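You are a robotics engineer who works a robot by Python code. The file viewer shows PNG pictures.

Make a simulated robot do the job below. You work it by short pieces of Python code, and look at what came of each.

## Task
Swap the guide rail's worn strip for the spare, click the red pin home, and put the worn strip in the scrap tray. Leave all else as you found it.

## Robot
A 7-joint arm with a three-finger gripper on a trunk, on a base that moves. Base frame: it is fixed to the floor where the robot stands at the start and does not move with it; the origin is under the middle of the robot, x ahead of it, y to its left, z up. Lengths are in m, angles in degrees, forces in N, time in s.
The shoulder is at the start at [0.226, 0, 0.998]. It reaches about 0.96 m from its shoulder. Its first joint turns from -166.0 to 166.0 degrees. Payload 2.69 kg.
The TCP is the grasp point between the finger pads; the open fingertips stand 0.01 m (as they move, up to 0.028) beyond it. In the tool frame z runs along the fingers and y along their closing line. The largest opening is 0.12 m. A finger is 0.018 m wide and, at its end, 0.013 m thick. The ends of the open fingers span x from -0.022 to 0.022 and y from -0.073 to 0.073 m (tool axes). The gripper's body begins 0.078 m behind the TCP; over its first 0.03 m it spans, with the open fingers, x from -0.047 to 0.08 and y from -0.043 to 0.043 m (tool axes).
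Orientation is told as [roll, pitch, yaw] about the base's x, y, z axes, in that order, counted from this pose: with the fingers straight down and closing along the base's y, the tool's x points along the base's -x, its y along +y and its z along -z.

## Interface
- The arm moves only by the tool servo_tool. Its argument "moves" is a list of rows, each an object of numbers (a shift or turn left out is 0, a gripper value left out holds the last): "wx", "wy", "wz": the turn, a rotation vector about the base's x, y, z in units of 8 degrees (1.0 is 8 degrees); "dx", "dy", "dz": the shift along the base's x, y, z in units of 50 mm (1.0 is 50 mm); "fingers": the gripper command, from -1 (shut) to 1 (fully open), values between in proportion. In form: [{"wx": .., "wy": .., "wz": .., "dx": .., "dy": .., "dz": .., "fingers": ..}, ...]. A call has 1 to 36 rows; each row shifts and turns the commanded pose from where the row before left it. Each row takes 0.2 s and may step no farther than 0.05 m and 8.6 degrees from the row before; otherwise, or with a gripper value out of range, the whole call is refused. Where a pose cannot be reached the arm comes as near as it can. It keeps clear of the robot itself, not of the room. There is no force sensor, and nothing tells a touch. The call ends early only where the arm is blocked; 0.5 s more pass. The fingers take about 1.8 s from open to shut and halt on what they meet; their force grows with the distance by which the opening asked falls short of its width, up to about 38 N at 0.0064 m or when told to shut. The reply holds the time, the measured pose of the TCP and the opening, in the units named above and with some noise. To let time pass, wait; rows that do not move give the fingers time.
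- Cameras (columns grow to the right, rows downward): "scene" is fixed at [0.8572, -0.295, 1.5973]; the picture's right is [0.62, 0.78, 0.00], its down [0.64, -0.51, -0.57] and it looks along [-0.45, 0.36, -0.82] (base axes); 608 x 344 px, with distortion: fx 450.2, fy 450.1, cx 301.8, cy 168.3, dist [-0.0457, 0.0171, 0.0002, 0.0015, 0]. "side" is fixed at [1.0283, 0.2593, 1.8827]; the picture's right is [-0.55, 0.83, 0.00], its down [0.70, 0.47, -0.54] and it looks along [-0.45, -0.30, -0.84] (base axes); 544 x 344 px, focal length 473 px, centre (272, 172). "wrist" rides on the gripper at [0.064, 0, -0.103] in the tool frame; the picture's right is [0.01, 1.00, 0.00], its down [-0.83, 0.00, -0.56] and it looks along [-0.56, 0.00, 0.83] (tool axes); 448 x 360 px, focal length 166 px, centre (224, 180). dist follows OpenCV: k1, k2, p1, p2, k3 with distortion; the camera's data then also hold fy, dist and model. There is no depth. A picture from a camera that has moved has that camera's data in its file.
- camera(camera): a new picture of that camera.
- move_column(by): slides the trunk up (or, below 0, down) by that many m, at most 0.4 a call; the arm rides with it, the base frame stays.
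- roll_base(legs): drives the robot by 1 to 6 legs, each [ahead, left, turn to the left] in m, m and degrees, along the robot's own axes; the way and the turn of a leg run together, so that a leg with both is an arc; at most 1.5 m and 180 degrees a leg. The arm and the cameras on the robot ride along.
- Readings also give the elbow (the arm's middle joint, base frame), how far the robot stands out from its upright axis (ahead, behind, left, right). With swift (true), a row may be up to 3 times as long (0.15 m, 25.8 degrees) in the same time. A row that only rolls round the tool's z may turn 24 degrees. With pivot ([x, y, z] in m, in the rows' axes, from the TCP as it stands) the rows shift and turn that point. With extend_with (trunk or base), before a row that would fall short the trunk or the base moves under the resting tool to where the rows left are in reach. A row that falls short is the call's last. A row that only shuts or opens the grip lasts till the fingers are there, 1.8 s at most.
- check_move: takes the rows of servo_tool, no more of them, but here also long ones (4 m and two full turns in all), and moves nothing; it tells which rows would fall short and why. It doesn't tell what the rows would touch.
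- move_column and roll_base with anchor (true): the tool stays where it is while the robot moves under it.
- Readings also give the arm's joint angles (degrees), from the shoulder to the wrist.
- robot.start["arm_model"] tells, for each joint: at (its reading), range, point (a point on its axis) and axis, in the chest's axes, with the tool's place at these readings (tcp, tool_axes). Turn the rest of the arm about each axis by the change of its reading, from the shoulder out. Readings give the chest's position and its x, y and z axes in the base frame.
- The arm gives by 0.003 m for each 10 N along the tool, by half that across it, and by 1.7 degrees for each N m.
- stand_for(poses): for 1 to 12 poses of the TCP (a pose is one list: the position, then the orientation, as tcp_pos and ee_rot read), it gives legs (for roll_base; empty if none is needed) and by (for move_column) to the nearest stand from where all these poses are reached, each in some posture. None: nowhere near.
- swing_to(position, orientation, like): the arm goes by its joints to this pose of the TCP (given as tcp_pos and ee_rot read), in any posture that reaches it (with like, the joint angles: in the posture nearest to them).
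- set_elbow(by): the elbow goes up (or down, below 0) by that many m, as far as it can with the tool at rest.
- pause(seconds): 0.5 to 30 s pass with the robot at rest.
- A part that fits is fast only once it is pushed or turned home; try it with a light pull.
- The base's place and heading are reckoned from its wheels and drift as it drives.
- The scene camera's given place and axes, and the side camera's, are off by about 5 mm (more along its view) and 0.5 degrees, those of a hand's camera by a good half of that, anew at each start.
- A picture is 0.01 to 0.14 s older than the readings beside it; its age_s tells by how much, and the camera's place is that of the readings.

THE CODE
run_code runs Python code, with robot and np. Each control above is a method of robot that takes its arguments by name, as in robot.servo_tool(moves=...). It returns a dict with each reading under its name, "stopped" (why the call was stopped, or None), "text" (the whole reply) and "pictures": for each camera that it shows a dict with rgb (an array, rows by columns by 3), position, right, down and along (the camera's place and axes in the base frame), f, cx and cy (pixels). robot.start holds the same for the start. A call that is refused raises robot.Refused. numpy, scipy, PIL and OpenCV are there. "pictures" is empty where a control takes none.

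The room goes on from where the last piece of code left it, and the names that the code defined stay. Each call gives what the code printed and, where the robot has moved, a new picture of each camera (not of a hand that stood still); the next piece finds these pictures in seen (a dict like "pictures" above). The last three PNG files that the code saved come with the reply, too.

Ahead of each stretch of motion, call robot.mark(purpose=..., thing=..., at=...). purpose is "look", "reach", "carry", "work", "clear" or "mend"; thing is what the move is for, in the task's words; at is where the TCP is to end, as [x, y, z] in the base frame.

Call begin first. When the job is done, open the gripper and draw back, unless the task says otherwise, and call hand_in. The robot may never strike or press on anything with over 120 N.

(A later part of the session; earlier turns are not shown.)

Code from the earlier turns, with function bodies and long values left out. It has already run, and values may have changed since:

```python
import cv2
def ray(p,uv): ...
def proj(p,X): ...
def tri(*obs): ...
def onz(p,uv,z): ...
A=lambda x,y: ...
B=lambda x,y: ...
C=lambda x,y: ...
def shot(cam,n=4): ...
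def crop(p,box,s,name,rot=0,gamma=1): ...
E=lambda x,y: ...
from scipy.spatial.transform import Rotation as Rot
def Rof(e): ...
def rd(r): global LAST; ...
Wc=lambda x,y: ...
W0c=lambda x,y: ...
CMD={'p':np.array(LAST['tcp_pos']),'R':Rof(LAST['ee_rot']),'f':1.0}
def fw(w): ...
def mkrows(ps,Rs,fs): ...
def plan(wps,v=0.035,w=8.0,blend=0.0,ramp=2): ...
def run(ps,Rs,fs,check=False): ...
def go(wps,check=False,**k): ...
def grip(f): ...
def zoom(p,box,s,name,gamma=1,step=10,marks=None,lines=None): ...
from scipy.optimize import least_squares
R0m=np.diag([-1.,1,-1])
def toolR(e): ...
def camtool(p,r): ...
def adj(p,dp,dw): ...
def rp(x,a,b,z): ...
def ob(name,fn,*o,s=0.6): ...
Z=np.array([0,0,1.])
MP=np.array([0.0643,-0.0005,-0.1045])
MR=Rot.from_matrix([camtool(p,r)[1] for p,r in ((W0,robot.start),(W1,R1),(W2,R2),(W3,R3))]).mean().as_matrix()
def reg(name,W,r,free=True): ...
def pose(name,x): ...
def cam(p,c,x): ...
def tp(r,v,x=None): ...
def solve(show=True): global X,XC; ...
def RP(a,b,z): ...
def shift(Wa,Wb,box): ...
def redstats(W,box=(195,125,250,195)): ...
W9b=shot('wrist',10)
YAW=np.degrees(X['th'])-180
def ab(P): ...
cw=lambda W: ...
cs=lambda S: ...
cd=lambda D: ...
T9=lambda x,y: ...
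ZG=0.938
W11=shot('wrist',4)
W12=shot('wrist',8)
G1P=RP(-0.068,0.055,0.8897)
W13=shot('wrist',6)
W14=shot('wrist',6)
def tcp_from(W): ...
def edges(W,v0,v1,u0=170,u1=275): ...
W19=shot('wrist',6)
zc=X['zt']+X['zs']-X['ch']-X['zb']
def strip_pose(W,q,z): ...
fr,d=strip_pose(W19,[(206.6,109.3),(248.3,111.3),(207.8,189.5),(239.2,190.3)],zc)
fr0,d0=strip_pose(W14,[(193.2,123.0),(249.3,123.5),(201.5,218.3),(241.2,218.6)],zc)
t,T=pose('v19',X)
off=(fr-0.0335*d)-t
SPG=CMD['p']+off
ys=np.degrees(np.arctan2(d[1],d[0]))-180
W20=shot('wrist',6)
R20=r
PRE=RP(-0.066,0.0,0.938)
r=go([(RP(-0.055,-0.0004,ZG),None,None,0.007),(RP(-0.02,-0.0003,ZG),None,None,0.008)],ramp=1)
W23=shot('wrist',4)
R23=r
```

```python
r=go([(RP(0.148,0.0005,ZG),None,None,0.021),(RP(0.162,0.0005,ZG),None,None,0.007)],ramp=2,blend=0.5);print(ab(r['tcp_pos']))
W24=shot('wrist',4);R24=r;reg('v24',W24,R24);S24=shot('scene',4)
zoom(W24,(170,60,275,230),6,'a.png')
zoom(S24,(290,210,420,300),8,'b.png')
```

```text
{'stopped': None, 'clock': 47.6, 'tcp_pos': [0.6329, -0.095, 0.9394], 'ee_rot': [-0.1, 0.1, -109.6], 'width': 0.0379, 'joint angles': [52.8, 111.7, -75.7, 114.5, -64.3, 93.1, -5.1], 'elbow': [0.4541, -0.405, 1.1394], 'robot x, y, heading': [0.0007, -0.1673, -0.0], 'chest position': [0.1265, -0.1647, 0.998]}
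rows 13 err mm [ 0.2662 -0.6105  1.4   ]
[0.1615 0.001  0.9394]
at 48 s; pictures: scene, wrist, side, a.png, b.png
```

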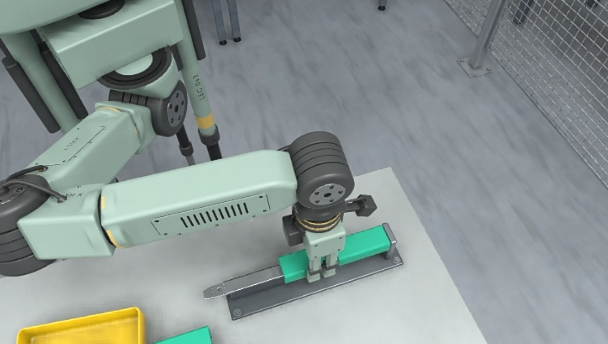

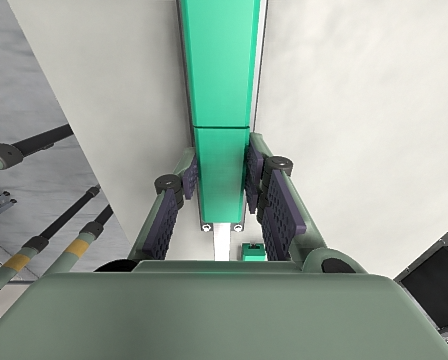

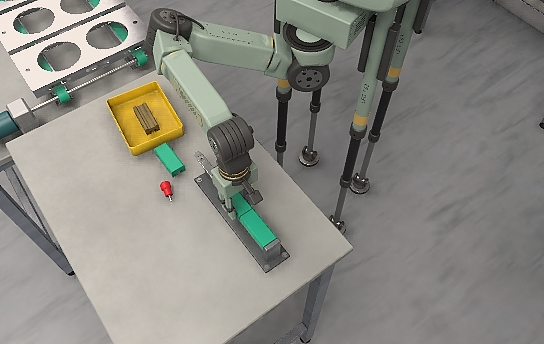

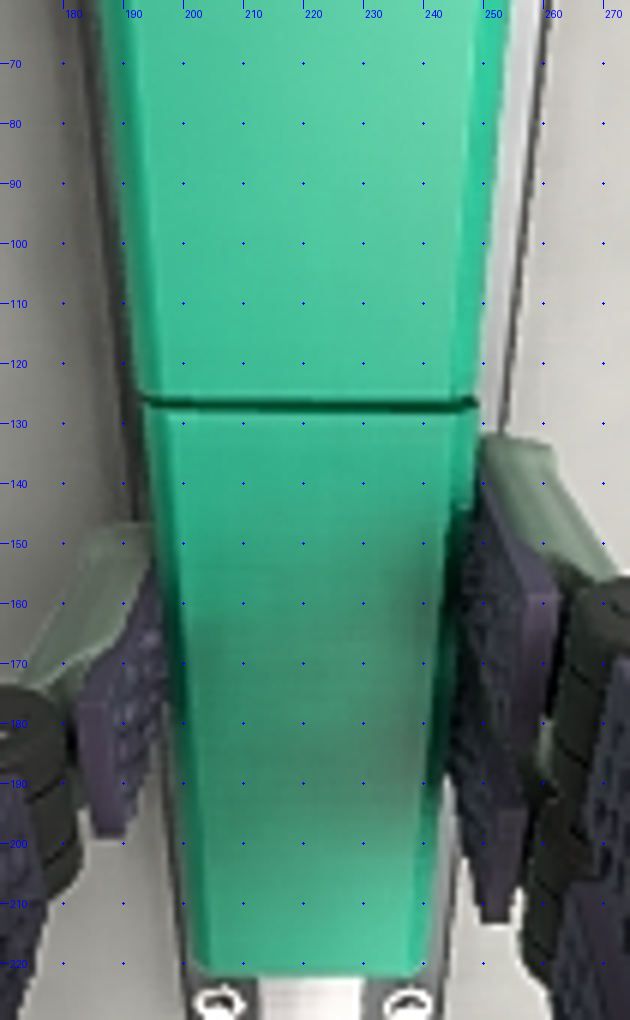

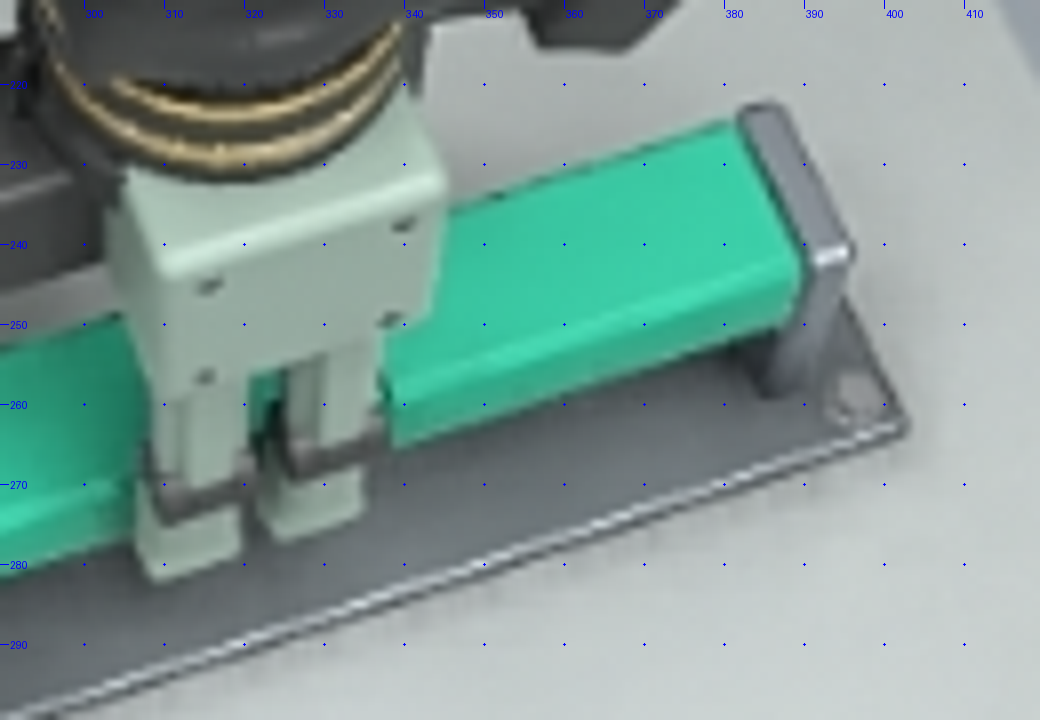

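```python
robot.mark(purpose='clear',thing='spare strip',at=list(CMD['p']))
r=grip(fw(0.056))
robot.mark(purpose='reach',thing='outer good strip',at=list(G1P))
r=go([(RP(0.158,0.0,0.972),None,None,0.022),(RP(0.11,0.01,0.985),None,None,0.04),(RP(-0.03,0.05,0.968),None,None,0.045),(RP(-0.068,0.055,0.93),None,None,0.03),(G1P,None,None,0.016)],blend=0.6);print(ab(r['tcp_pos']))
W25=shot('wrist',6);R25=r;reg('v25',W25,R25);S25=shot('scene',4)
print(edges(W25,131,136),edges(W25,208,214));print(edges(W14,131,136),edges(W14,208,214))
zoom(W25,(185,105,260,135),14,'b.png',step=5)
```

```text
{'stopped': None, 'clock': 48.4, 'tcp_pos': [0.6329, -0.0949, 0.9394], 'ee_rot': [-0.1, 0.2, -109.6], 'width': 0.0565, 'joint angles': [52.8, 111.7, -75.7, 114.5, -64.3, 93.1, -5.0], 'elbow': [0.4532, -0.4077, 1.1402], 'robot x, y, heading': [0.0008, -0.1673, -0.0], 'chest position': [0.1266, -0.1647, 0.998]}
{'stopped': None, 'clock': 51.4, 'tcp_pos': [0.6078, -0.3286, 0.8904], 'ee_rot': [-0.1, 0.1, -109.6], 'width': 0.0565, 'joint angles': [83.8, 101.3, -76.8, 117.3, -73.7, 96.3, -34.6], 'elbow': [0.2991, -0.5142, 1.078], 'robot x, y, heading': [0.0008, -0.1673, -0.0], 'chest position': [0.1258, -0.1639, 0.9967]}
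rows 13 err mm [0.3232 0.8158 0.7   ]
[-0.0671  0.055   0.8904]
[192.89 247.78 220.33  54.89] [200.52 241.21 220.87  40.68]
[193.8  248.81 221.31  55.02] [200.85 241.78 221.31  40.93]
at 51 s; pictures: scene, wrist, side, b.png
```

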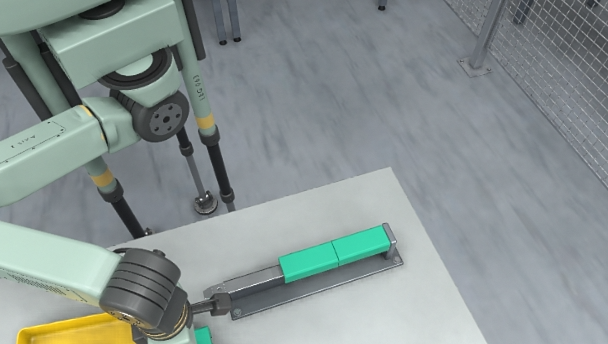

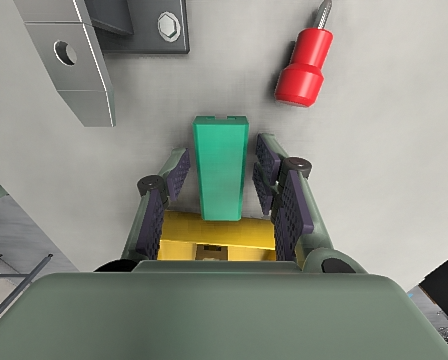

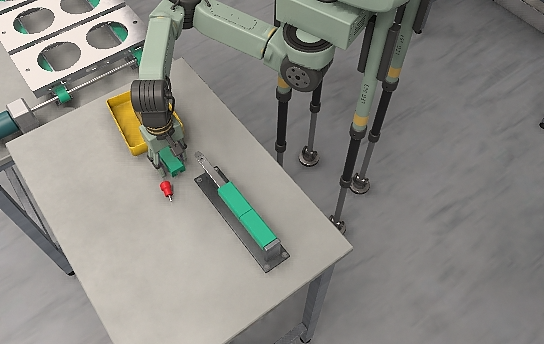

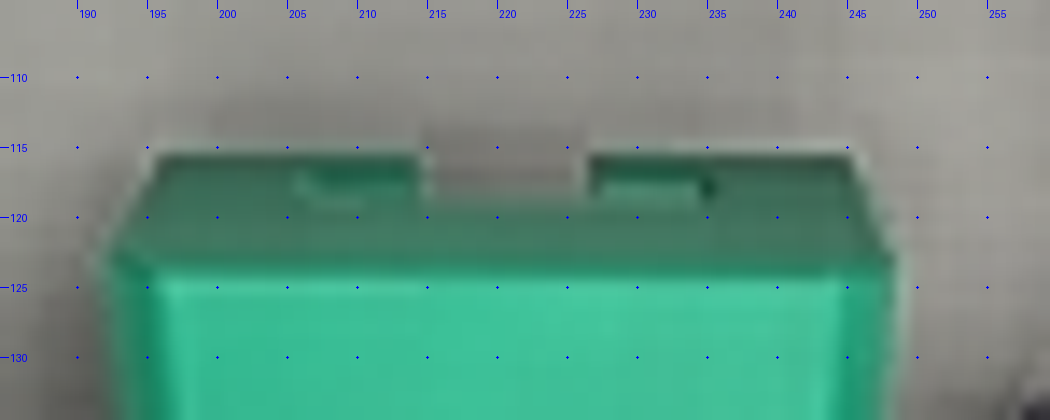

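```python
PRE=RP(-0.068,-0.0003,0.938)
robot.mark(purpose='carry',thing='outer good strip',at=list(PRE))
r=grip(-1)
if 0.033<r['width']<0.041:
    wp=[(RP(-0.069,0.054,0.908),None,None,0.016),(RP(-0.073,0.025,0.936),None,None,0.022),(RP(-0.073,0.0,0.938),None,None,0.016),(PRE,None,None,0.008)]
    r=go(wp,blend=0.5);print(ab(r['tcp_pos']))
    W26=shot('wrist',8);R26=r;reg('v26',W26,R26);S26=shot('scene',6)
    zoom(W26,(170,20,275,160),8,'a.png')
    zoom(S26,(130,240,300,344),7,'b.png')
```

```text
{'stopped': None, 'clock': 52.4, 'tcp_pos': [0.6079, -0.3284, 0.8902], 'ee_rot': [-0.1, 0.1, -109.6], 'width': 0.038, 'joint angles': [83.8, 101.3, -76.7, 117.2, -73.7, 96.4, -34.6], 'elbow': [0.2991, -0.5142, 1.078], 'robot x, y, heading': [0.0008, -0.1673, -0.0], 'chest position': [0.1258, -0.1639, 0.9967]}
{'stopped': None, 'clock': 54.3, 'tcp_pos': [0.5545, -0.312, 0.9397], 'ee_rot': [-0.1, 0.1, -109.6], 'width': 0.038, 'joint angles': [89.4, 104.3, -67.8, 123.7, -65.4, 99.7, -31.0], 'elbow': [0.263, -0.5067, 1.0985], 'robot x, y, heading': [0.0008, -0.1673, -0.0], 'chest position': [0.1259, -0.1639, 0.9967]}
rows 8 err mm [-0.8295 -0.9895  1.7   ]
[-0.0692 -0.0008  0.9397]
at 54 s; pictures: scene, wrist, side, a.png, b.png
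```

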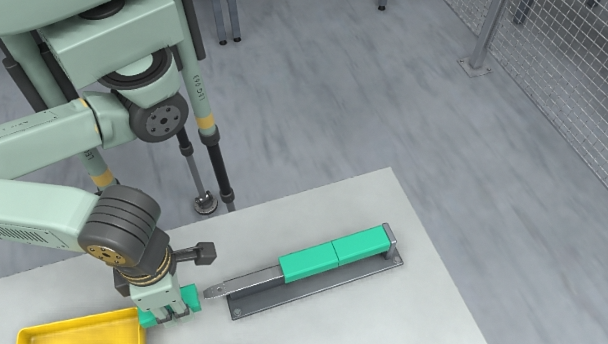

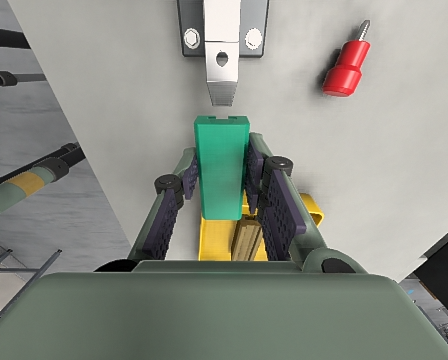

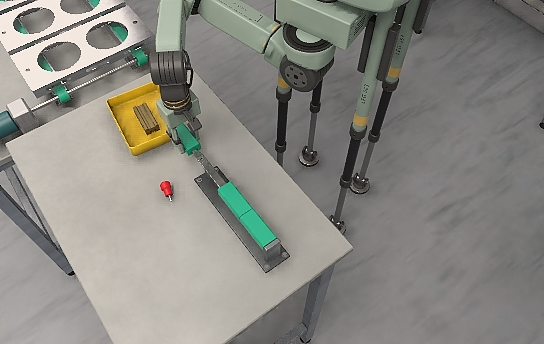

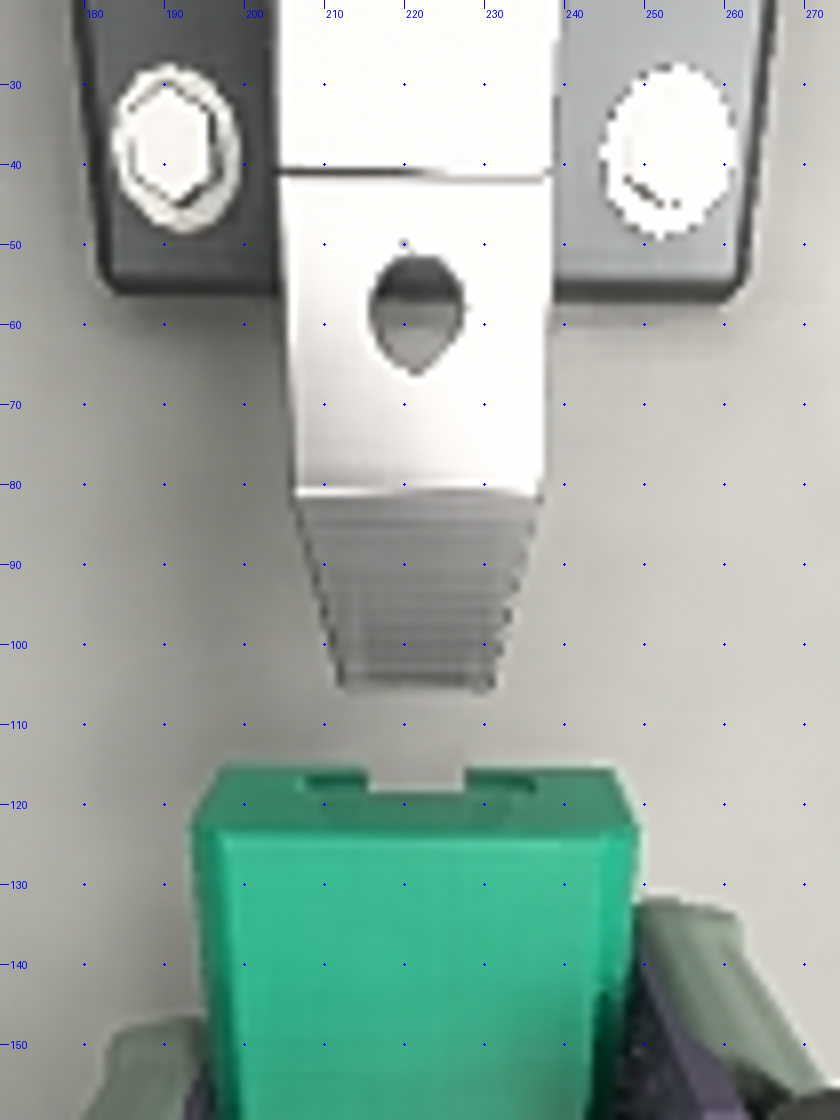

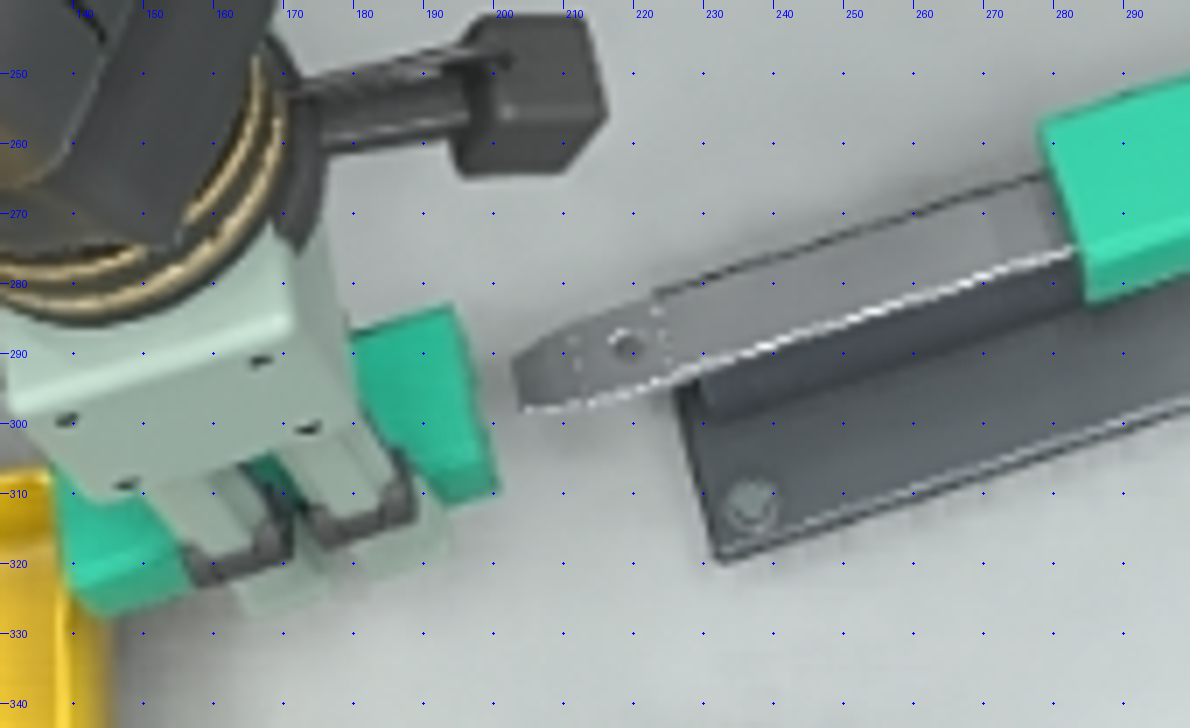

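```python
robot.mark(purpose='work',thing='outer good strip',at=list(RP(0.07,0,ZG)))
r=go([(RP(-0.02,-0.0003,ZG),None,None,0.009),(RP(0.057,0,ZG),None,None,0.018),(RP(0.0712,0,ZG),None,None,0.007)],ramp=1,blend=0.5);print(ab(r['tcp_pos']))
W27=shot('wrist',4);R27=r;reg('v27',W27,R27);S27=shot('scene',4)
zoom(W27,(170,100,275,250),6,'a.png')
zoom(S27,(195,210,420,330),5.5,'b.png')
zoom(W11,(170,100,275,250),6,'c.png')
```

```text
{'stopped': None, 'clock': 57.2, 'tcp_pos': [0.6013, -0.1806, 0.9395], 'ee_rot': [-0.1, 0.1, -109.6], 'width': 0.038, 'joint angles': [68.8, 111.0, -72.0, 121.0, -62.8, 93.7, -13.7], 'elbow': [0.38, -0.4603, 1.1341], 'robot x, y, heading': [0.0007, -0.1673, -0.0], 'chest position': [0.1255, -0.1641, 0.9967]}
rows 13 err mm [-0.6417 -0.7536  1.5   ]
[ 0.0703 -0.0004  0.9395]
at 57 s; pictures: scene, wrist, side, a.png, b.png, c.png
```

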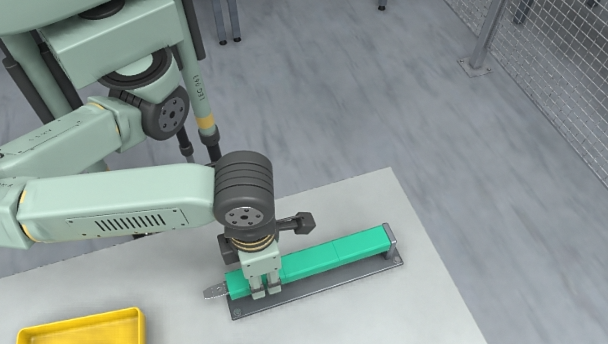

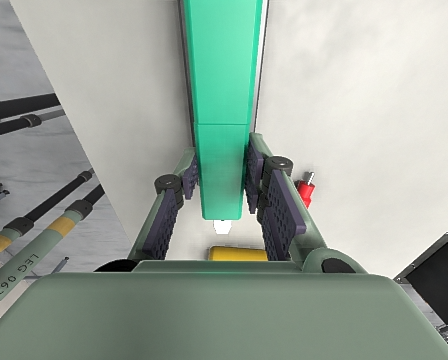

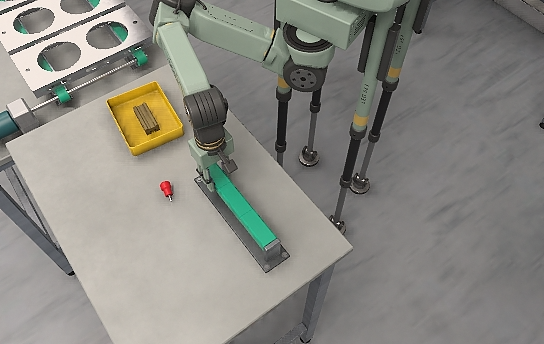

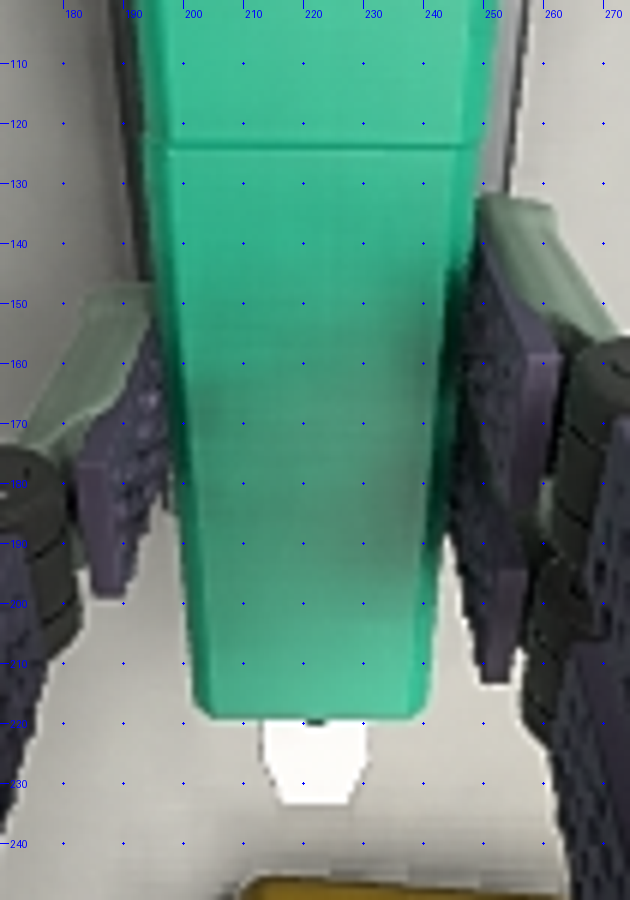

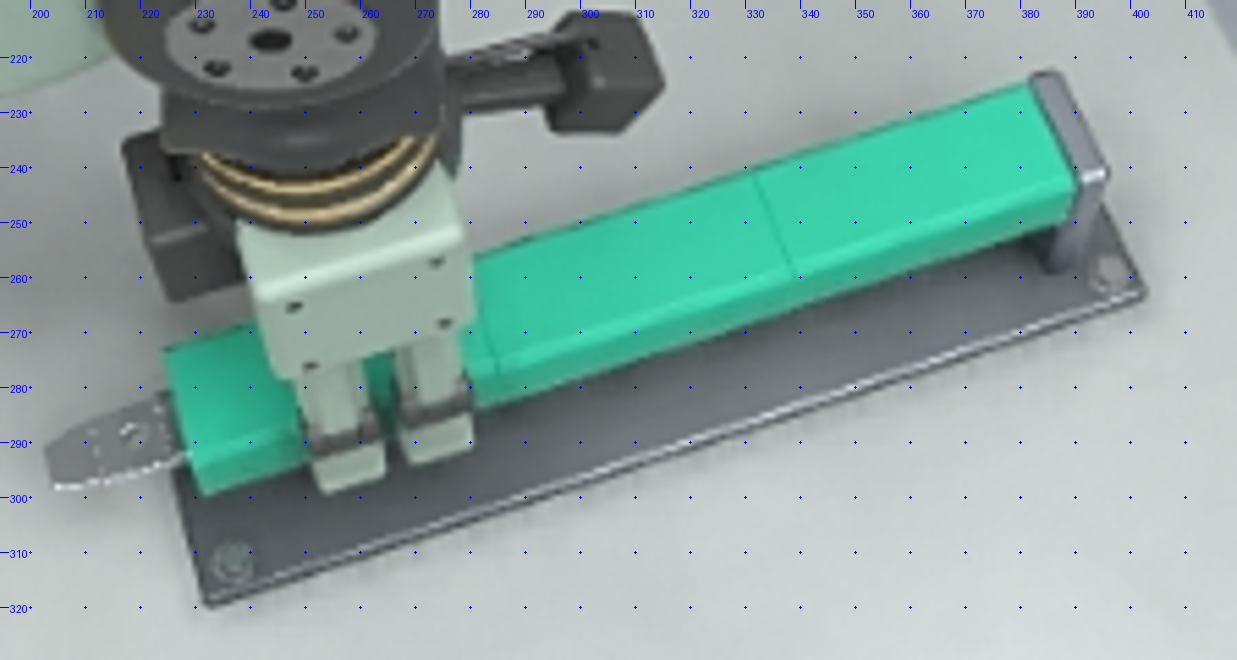

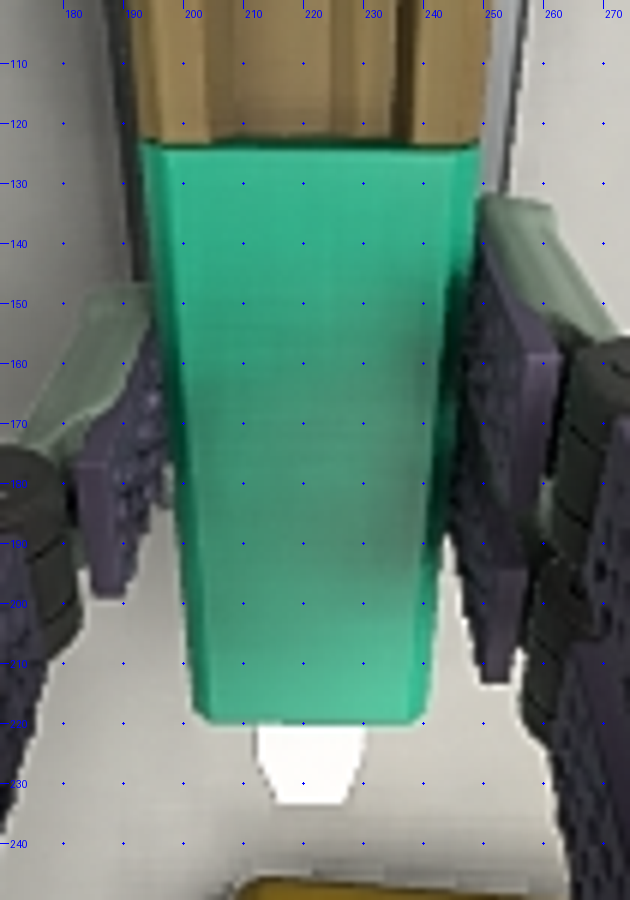

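```python
def redcontour(W,box,thr=0.16,up=6):
    a=W['rgb'][box[1]:box[3],box[0]:box[2]].astype(np.float32)
    g=(a[...,0]-0.5*(a[...,1]+a[...,2]))/(a.sum(2)/1.5+1)
    G=cv2.resize(g,None,fx=up,fy=up,interpolation=cv2.INTER_CUBIC)
    m=(G>thr).astype(np.uint8)
    cs_,_=cv2.findContours(m,cv2.RETR_EXTERNAL,cv2.CHAIN_APPROX_NONE)
    c=max(cs_,key=cv2.contourArea)[::up*2,0,:].astype(float)
    return (c+0.5)/up-0.5+np.array(box[:2])
def rays(p,uv):
    uv=np.array(uv,float)
    if p.get('dist') is not None:
        K=np.array([[p['f'],0,p['cx']],[0,p.get('fy',p['f']),p['cy']],[0,0,1.]])
        xy=cv2.undistortPoints(uv[:,None,:],K,np.array(p['dist'],float))[:,0]
    else: xy=(uv-[p['cx'],p['cy']])/p['f']
    d=p['along']+xy[:,:1]*p['right']+xy[:,1:]*p['down'];return p['position'],d/np.linalg.norm(d,axis=1,keepdims=True)
def profile(q):
    rh,rb,c,s1,s2,s3=q
    return np.array([(0,-0.02),(0,rh-c),(c,rh),(s1,rh),(s2,rb),(s3,rb),(s3,-0.02)])
def sdf2(S,Rr,poly):
    P=np.stack([S,Rr],-1);dm=np.full(S.shape,9.)
    for A_,B_ in zip(poly[:-1],poly[1:]):
        e=B_-A_;t=np.clip(((P-A_)@e)/(e@e),0,1);dm=np.minimum(dm,np.linalg.norm(P-A_-t[...,None]*e,axis=-1))
    ins=(S>0)&(S<poly[-1,0])&(Rr<np.interp(S,poly[1:-1,0],poly[1:-1,1]))
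    return np.where(ins,-dm,dm)
def silres(o,d,top,ax,q):
    mid=top+0.015*ax;t0=(d@(mid-o));ts=t0[:,None]+np.linspace(-0.028,0.028,141)
    Pw=o+ts[...,None]*d[:,None,:]-top;S=Pw@ax;Rr=np.linalg.norm(Pw-S[...,None]*ax,axis=-1)
    return sdf2(S,Rr,profile(q)).min(1)
def axdir(az,el): return np.array([np.cos(az)*np.cos(el),np.sin(az)*np.cos(el),-np.sin(el)])
views=[(W13,(265,15,345,118)),(W25,(265,15,345,118)),(W12,(312,30,382,108)),(W26,(312,30,382,108)),(W9b,(200,152,236,203)),(W23,(297,98,354,157))]
data=[(W,redcontour(W,b,0.2)) for W,b in views]
RY=[rays(cw(W),c) for W,c in data]
def res(v):
    top=v[:3];ax=axdir(v[3],v[4]);q=v[5:11];out=[]
    for i,(o,d) in enumerate(RY):
        out.append(silres(o+v[11+3*i:14+3*i],d,top,ax,q)/0.0004)
    out.append(v[11:]/0.0007*2)
    low=top[2]+q[3]*ax[2]-q[0]*np.cos(v[4]);low2=top[2]+q[5]*ax[2]-q[1]*np.cos(v[4])
    out.append([(low-X['zt'])/0.0002,(low2-X['zt'])/0.0002])
    return np.concatenate(out)
v0=np.r_[RP(-0.018,0.105,0.874),np.radians(60),np.radians(9),0.013,0.0095,0.002,0.013,0.017,0.034,np.zeros(3*len(RY))]
o=least_squares(res,v0,x_scale=np.r_[[0.001]*3,0.03,0.03,[0.001]*(6+3*len(RY))],loss='soft_l1',max_nfev=40,diff_step=None)
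v=o.x;PTOP=v[:3];PAZ,PEL=v[3:5];PQ=v[5:11];PAX=axdir(PAZ,PEL)
print('top',PTOP,ab(PTOP),'az',np.degrees(PAZ),'el',np.degrees(PEL),'q',PQ*1000,'rms',np.sqrt(np.mean(o.fun**2))*0.4);print(v[11:].reshape(-1,3)*1000)
def pinlines(p,top,ax,q=None,Lp=0.0493):
    q=PQ if q is None else q
    e1=np.cross(ax,p['position']-top);e1/=np.linalg.norm(e1);e2=np.cross(ax,e1);th=np.linspace(0,2*np.pi,40)
    Ls=[proj(p,top+s*ax+r*(np.cos(th)[:,None]*e1+np.sin(th)[:,None]*e2)) for s,r in list(profile(q)[1:-1])+[(Lp-0.005,0.003)]]
    return Ls+[proj(p,[top+q[5]*ax,top+Lp*ax])]
p=cw(W25);p['position']=p['position']+v[14:17]
zoom(W25,(262,0,350,115),9,'a.png',lines=pinlines(p,PTOP,PAX))
p=cw(W26);p['position']=p['position']+v[20:23]
zoom(W26,(312,10,382,105),10,'b.png',lines=pinlines(p,PTOP,PAX))
zoom(W26,(312,10,382,105),10,'c.png')
```

```text
top [ 0.6668 -0.3017  0.8743] [-0.0221  0.1017  0.8743] az 58.413785668822236 el 10.002858584753719 q [12.6456  9.3013  2.2679 15.5607 20.1293 35.5824] rms 0.33377265336751866
[[ 0.0942  0.1213  0.3615]
 [-0.2987 -0.1913  0.6246]
 [-0.1332 -0.1163 -0.3111]
 [ 0.7791  0.5149 -0.2974]
 [ 0.3356  0.2203  0.132 ]
 [-0.5843 -0.6755 -0.4084]]
at 57 s; pictures: a.png, b.png, c.png
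```

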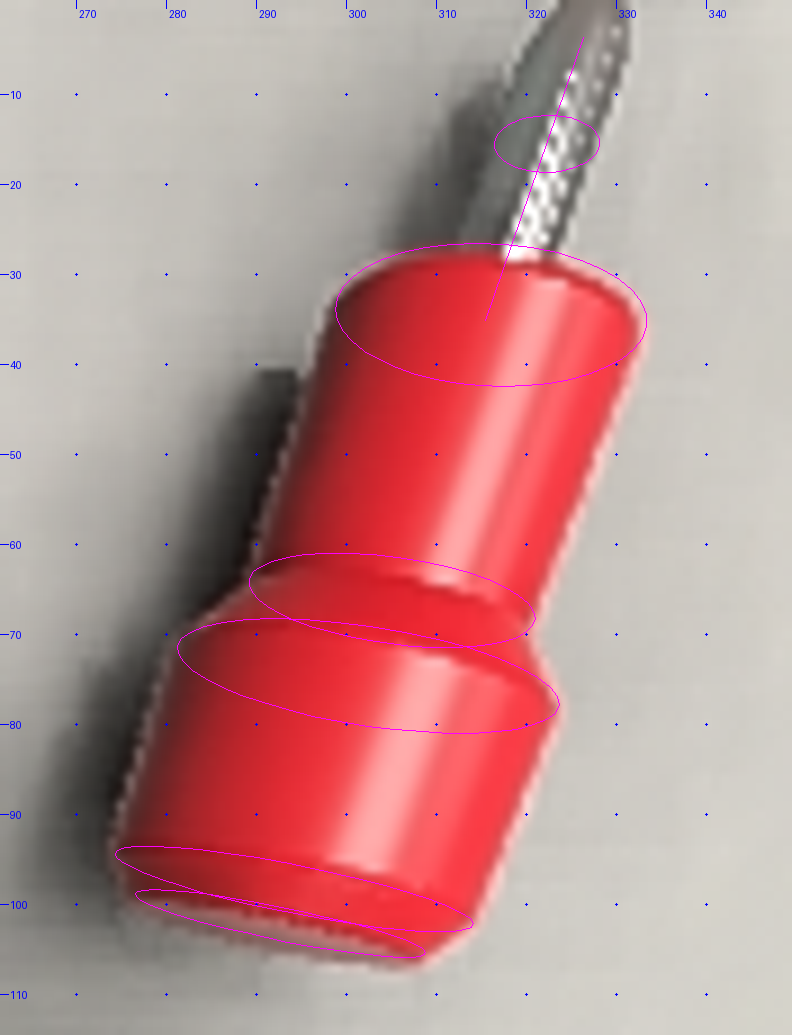

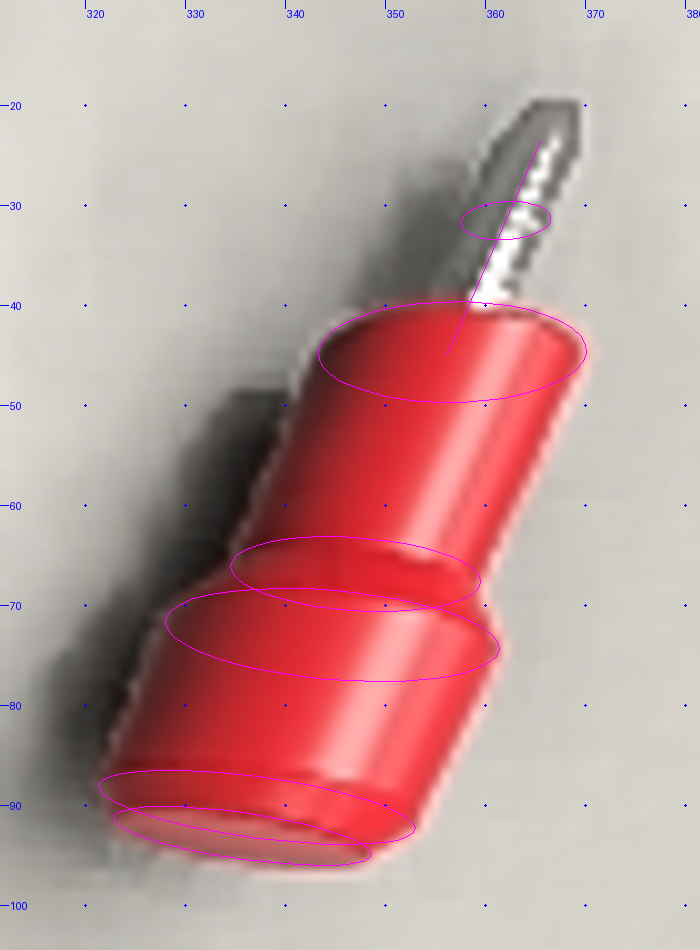

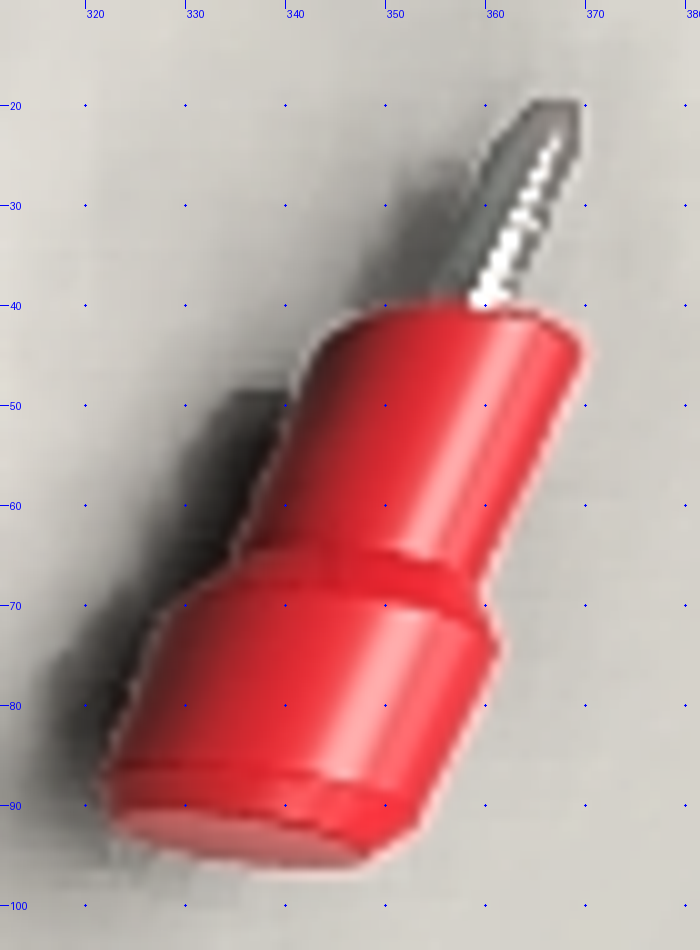

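```python
def Tpose(az,tilt,roll):
    a,t=np.radians([az,tilt]);h=np.array([np.cos(a),np.sin(a),0])
    z=np.sin(t)*h-np.cos(t)*Z;x=np.cos(t)*h+np.sin(t)*Z;y=np.cross(z,x)
    return np.stack([x,y,z],1)@Rot.from_euler('z',roll,degrees=True).as_matrix()
toR=lambda T:Rot.from_matrix(T@R0m)
GAM=22.;AZ0=np.degrees(PAZ);BETA=90-np.degrees(PEL)-GAM;AZ1=np.degrees(X['th'])
HT=np.array([-0.0062,0,0.0216]);HC=PTOP+0.0093*PAX
Tp=Tpose(AZ0,GAM,0);PICK=HC-Tp@HT
print('pick',PICK,toR(Tp).as_euler('xyz',degrees=True),'pin axis in tool',Tp.T@PAX,'lowest',(PICK+Tp@[-0.022,0,0.028])[2]-X['zt'])
Ti=Tpose(AZ1,BETA,180);HOME=RP(0.0002,0,X['zf']+0.0355-0.0093);INS=HOME-Ti@HT
print('ins',INS,toR(Ti).as_euler('xyz',degrees=True),Ti@(Tp.T@PAX))
for nm,v_ in dict(cam=MP,camlow=[0.085,0,-0.09],body=[0.047,0,-0.078],fl=[0.022,0.02,0.028],fu=[-0.022,0.02,0.028],wrist=[0,0,-0.235]).items(): print(nm,ab(INS+Ti@np.array(v_)))
AM=robot.start['arm_model']
def fk(q):
    M=np.eye(4);pts=[]
    for i in range(7):
        pts.append((M@np.r_[AM['point'][i],1])[:3])
        Rm=Rot.from_rotvec(np.radians(q[i]-AM['at'][i])*np.array(AM['axis'][i])).as_matrix();p=np.array(AM['point'][i])
        A_=np.eye(4);A_[:3,:3]=Rm;A_[:3,3]=p-Rm@p;M=M@A_
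    ch=np.array(LAST['chest position'])
    return (M@np.r_[AM['tcp'],1])[:3]+ch,M[:3,:3]@np.array(AM['tool_axes']).T,np.array(pts)+ch
def ik(p,T,q0):
    f=lambda q:np.r_[(fk(q)[0]-p)*1000,Rot.from_matrix(fk(q)[1]@T.T).as_rotvec()*300,(q-q0)*0.01]
    return least_squares(f,q0,max_nfev=30).x
q=np.array(LAST['joint angles']);print(fk(q)[0],LAST['tcp_pos'])
seq=[(RP(0.065,0,0.985),toolR([0,0,YAW])),(PICK-Tp[:,2]*0.05,Tp),(PICK,Tp),(PICK+Z*0.07,Tp)]
for s in np.linspace(0,1,7)[1:]:
    T=Tpose(AZ0+(AZ1-AZ0)*s,GAM+(BETA-GAM)*s,180*s);seq.append(((HC+Z*0.1)*(1-s)+(HOME+Z*0.045)*s-T@HT,T))
seq.append((INS,Ti))
for p,T in seq:
    q=ik(p,T,q);print(q.round(0),fk(q)[2][3].round(3))
print(robot.check_move(moves=mkrows([p for p,T in seq],[toR(T) for p,T in seq],[0]*len(seq)))['text'])
```

```text
pick [ 0.6704 -0.2959  0.8951] [   0.       22.     -121.5862] pin axis in tool [ 0.848 -0.     0.53 ] lowest 0.0017902279245176622
ins [ 0.5711 -0.2672  0.9504] [ -0.     -57.9971  70.5596] [ 0. -0. -1.]
cam [-0.1441  0.0005  0.9513]
camlow [-0.1428  0.      0.926 ]
body [-0.1125  0.      0.9519]
fl [-0.0093 -0.02    0.9169]
fu [ 0.014  -0.02    0.9542]
wrist [-0.2207  0.      1.075 ]
[ 0.6008 -0.1807  0.9392] [0.6013, -0.1806, 0.9395]
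[ 69. 113. -67. 117. -59.  98. -16.] [ 0.37  -0.457  1.152]
[ 84.  96. -70. 109. -66.  88. -29.] [ 0.295 -0.515  1.047]
[ 83.  93. -75. 111. -71.  84. -28.] [ 0.304 -0.516  1.026]
[ 81.  98. -68. 107. -65.  89. -27.] [ 0.312 -0.509  1.063]
[ 86. 102. -67. 107. -56.  84.  -2.] [ 0.284 -0.511  1.083]
[ 91. 103. -69. 110. -49.  78.  21.] [ 0.25  -0.513  1.091]
[ 97. 105. -72. 112. -40.  72.  43.] [ 0.217 -0.51   1.102]
[102. 108. -76. 115. -30.  67.  63.] [ 0.187 -0.503  1.116]
[107. 111. -80. 117. -19.  63.  81.] [ 0.163 -0.493  1.134]
[110. 115. -84. 120.  -8.  62.  99.] [ 0.145 -0.48   1.153]
[109. 113. -90. 122. -11.  58.  96.] [ 0.149 -0.49   1.135]
every row is in reach
at 57 s; pictures: scene, wrist, side
```

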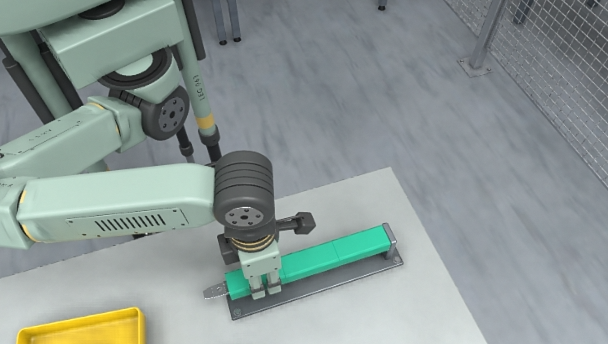

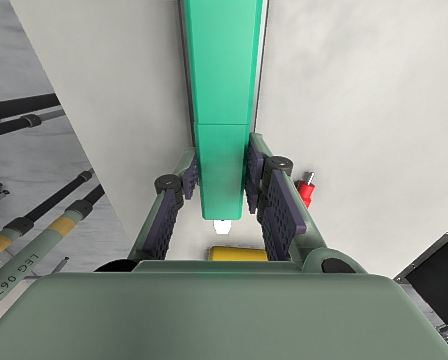

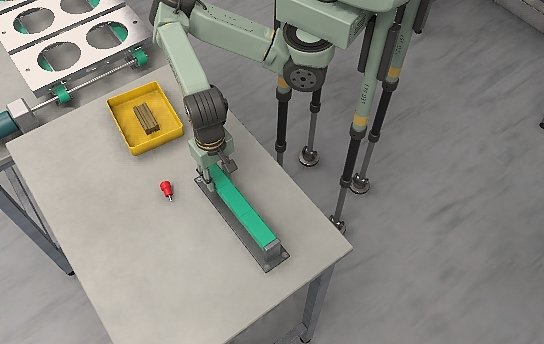

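```python
robot.mark(purpose='clear',thing='outer good strip',at=list(CMD['p']))
r=grip(fw(0.056))
PREP=PICK-Tp[:,2]*0.025
robot.mark(purpose='reach',thing='red pin',at=list(PREP))
Rm=toR(Tpose(AZ0+3,GAM*0.75,0))
r=go([(RP(0.069,0.0,0.975),None,None,0.022),(RP(0.04,0.045,0.988),toR(Tpose(AZ0+8,GAM*0.35,0)),None,0.035),(PICK-Tp[:,2]*0.065,toR(Tp),fw(0.046),0.035),(PREP,None,None,0.02)],blend=0.6);print(ab(r['tcp_pos']))
W28=shot('wrist',8);R28=r;reg('v28',W28,R28);S28=shot('scene',4);D28=shot('side',4)
zoom(W28,(180,105,265,195),11,'a.png',lines=pinlines(cw(W28),PTOP,PAX,Lp=0.051))
```

```text
{'stopped': None, 'clock': 58.0, 'tcp_pos': [0.6019, -0.1787, 0.9394], 'ee_rot': [-0.1, 0.1, -109.6], 'width': 0.0565, 'joint angles': [68.6, 111.0, -72.1, 121.0, -62.9, 93.5, -13.6], 'elbow': [0.38, -0.4603, 1.1341], 'robot x, y, heading': [0.0008, -0.1673, -0.0], 'chest position': [0.1258, -0.1638, 0.9967]}
{'stopped': None, 'clock': 60.7, 'tcp_pos': [0.6659, -0.3041, 0.9193], 'ee_rot': [-0.1, 22.2, -121.5], 'width': 0.0461, 'joint angles': [83.6, 93.7, -72.0, 110.5, -69.1, 86.0, -28.4], 'elbow': [0.2993, -0.5143, 1.0363], 'robot x, y, heading': [0.0008, -0.1673, -0.0], 'chest position': [0.1257, -0.1656, 1.0003]}
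rows 11 err mm [ 0.4529 -0.22    1.0428]
[-0.0247  0.1017  0.9193]
at 61 s; pictures: scene, wrist, side, a.png
```

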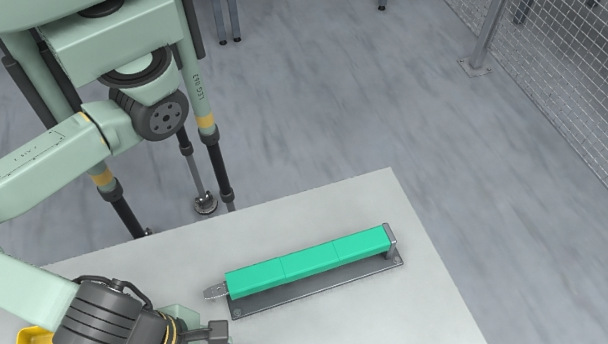

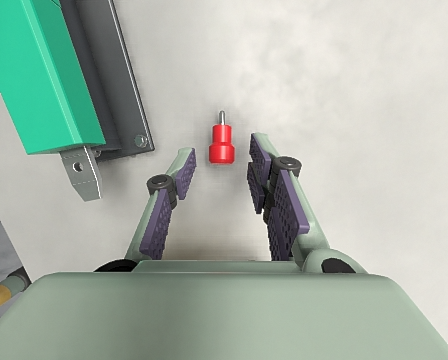

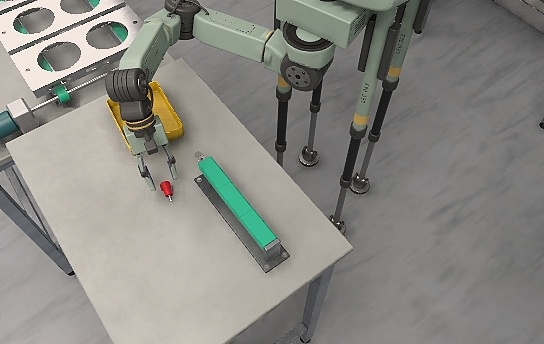

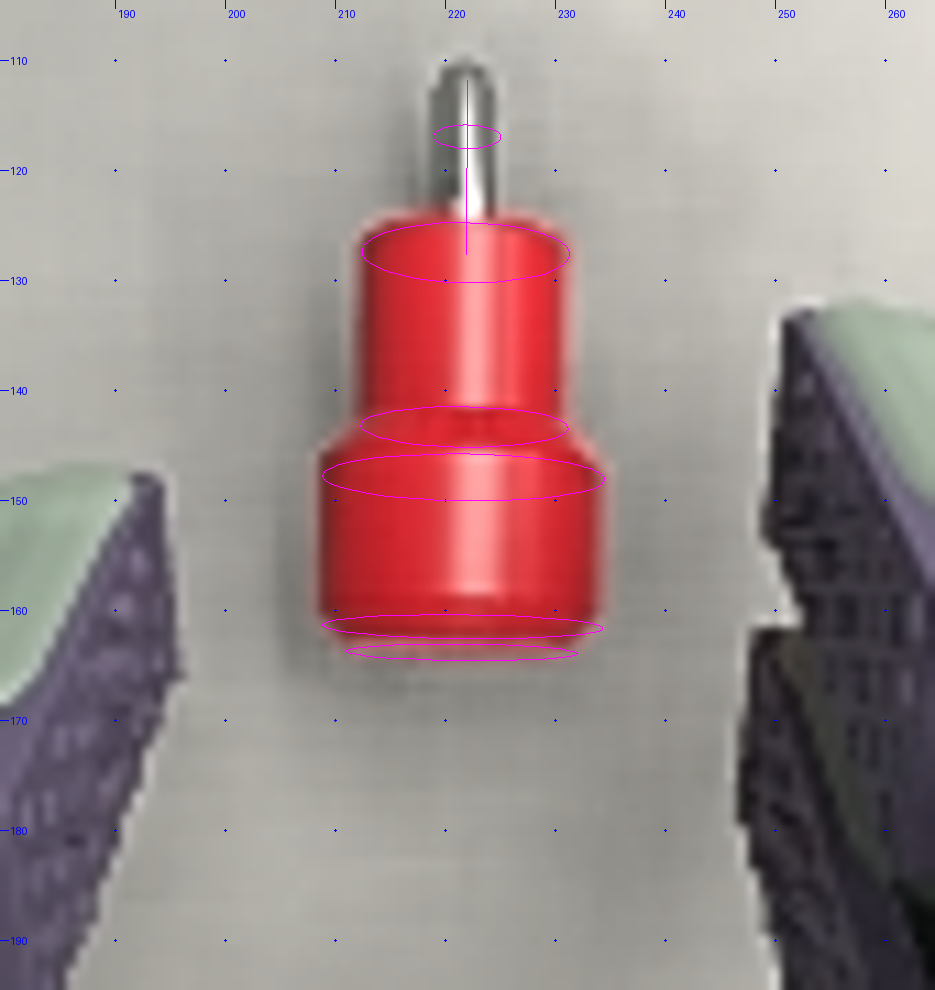

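```python
hdir=np.array([np.cos(PAZ),np.sin(PAZ),0])
PICK2=PICK+0.001*hdir
robot.mark(purpose='reach',thing='red pin',at=list(PICK2))
r=go([(PICK2,None,fw(0.04),0.01)],ramp=1)
W29=shot('wrist',8);R29=r;reg('v29',W29,R29)
def toolcam():
    p={'f':165.5,'cx':224.,'cy':180.,'position':MP.copy()};p['right'],p['down'],p['along']=MR.T
    return adj(p,np.array([X['wc%d'%i] for i in range(3)]),np.array([X['wc%d'%i] for i in range(3,6)]))
TC=toolcam()
axT=Tp.T@PAX
zoom(W29,(180,105,265,195),11,'a.png',lines=pinlines(TC,HT-0.0093*axT,axT,Lp=0.051))
```

```text
{'stopped': None, 'clock': 62.3, 'tcp_pos': [0.6713, -0.2955, 0.896], 'ee_rot': [-0.1, 22.2, -121.4], 'width': 0.0399, 'joint angles': [82.8, 92.3, -74.4, 111.6, -71.5, 83.9, -27.6], 'elbow': [0.3086, -0.5184, 1.0235], 'robot x, y, heading': [0.0008, -0.1673, -0.0], 'chest position': [0.1258, -0.1656, 1.0003]}
rows 4 err mm [ 0.4238 -0.4496  0.9224]
at 62 s; pictures: scene, wrist, side, a.png
```

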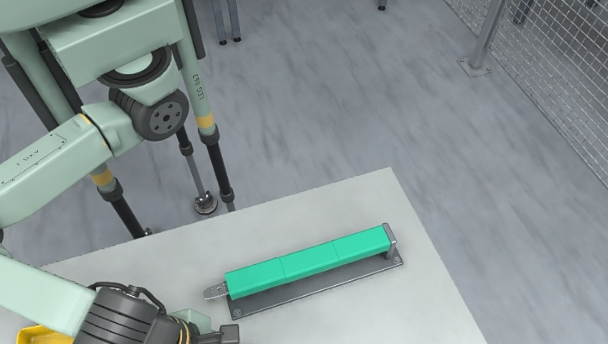

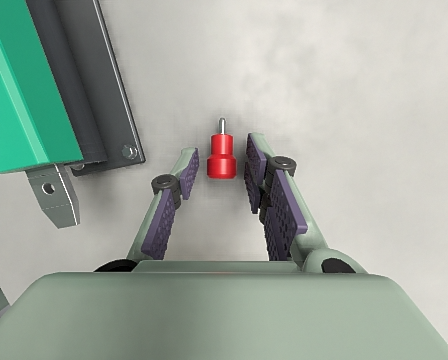

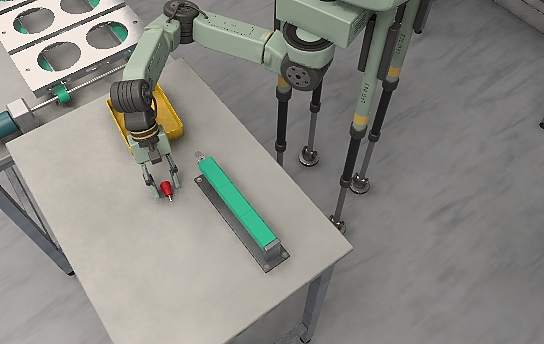

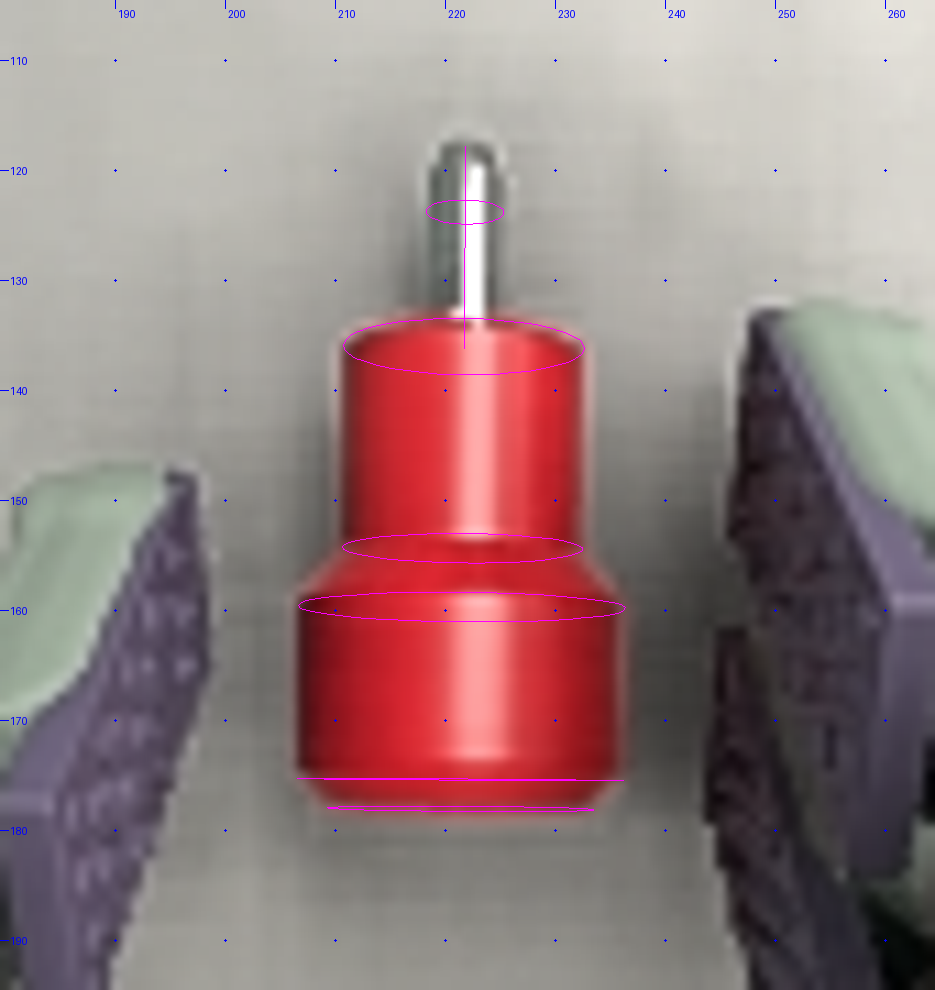

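```python
robot.mark(purpose='carry',thing='red pin',at=list(INS+Z*0.03))
r=grip(-1)
W30=shot('wrist',8);R30=r
zoom(W30,(180,105,265,195),11,'a.png',lines=pinlines(TC,HT-0.0093*axT,axT,Lp=0.051))
```

```text
{'stopped': None, 'clock': 63.2, 'tcp_pos': [0.6713, -0.2956, 0.896], 'ee_rot': [-0.1, 22.2, -121.4], 'width': 0.0257, 'joint angles': [82.8, 92.3, -74.4, 111.6, -71.5, 83.9, -27.6], 'elbow': [0.3086, -0.5184, 1.0235], 'robot x, y, heading': [0.0008, -0.1673, -0.0], 'chest position': [0.1258, -0.1656, 1.0003]}
at 63 s; pictures: scene, wrist, side, a.png
```

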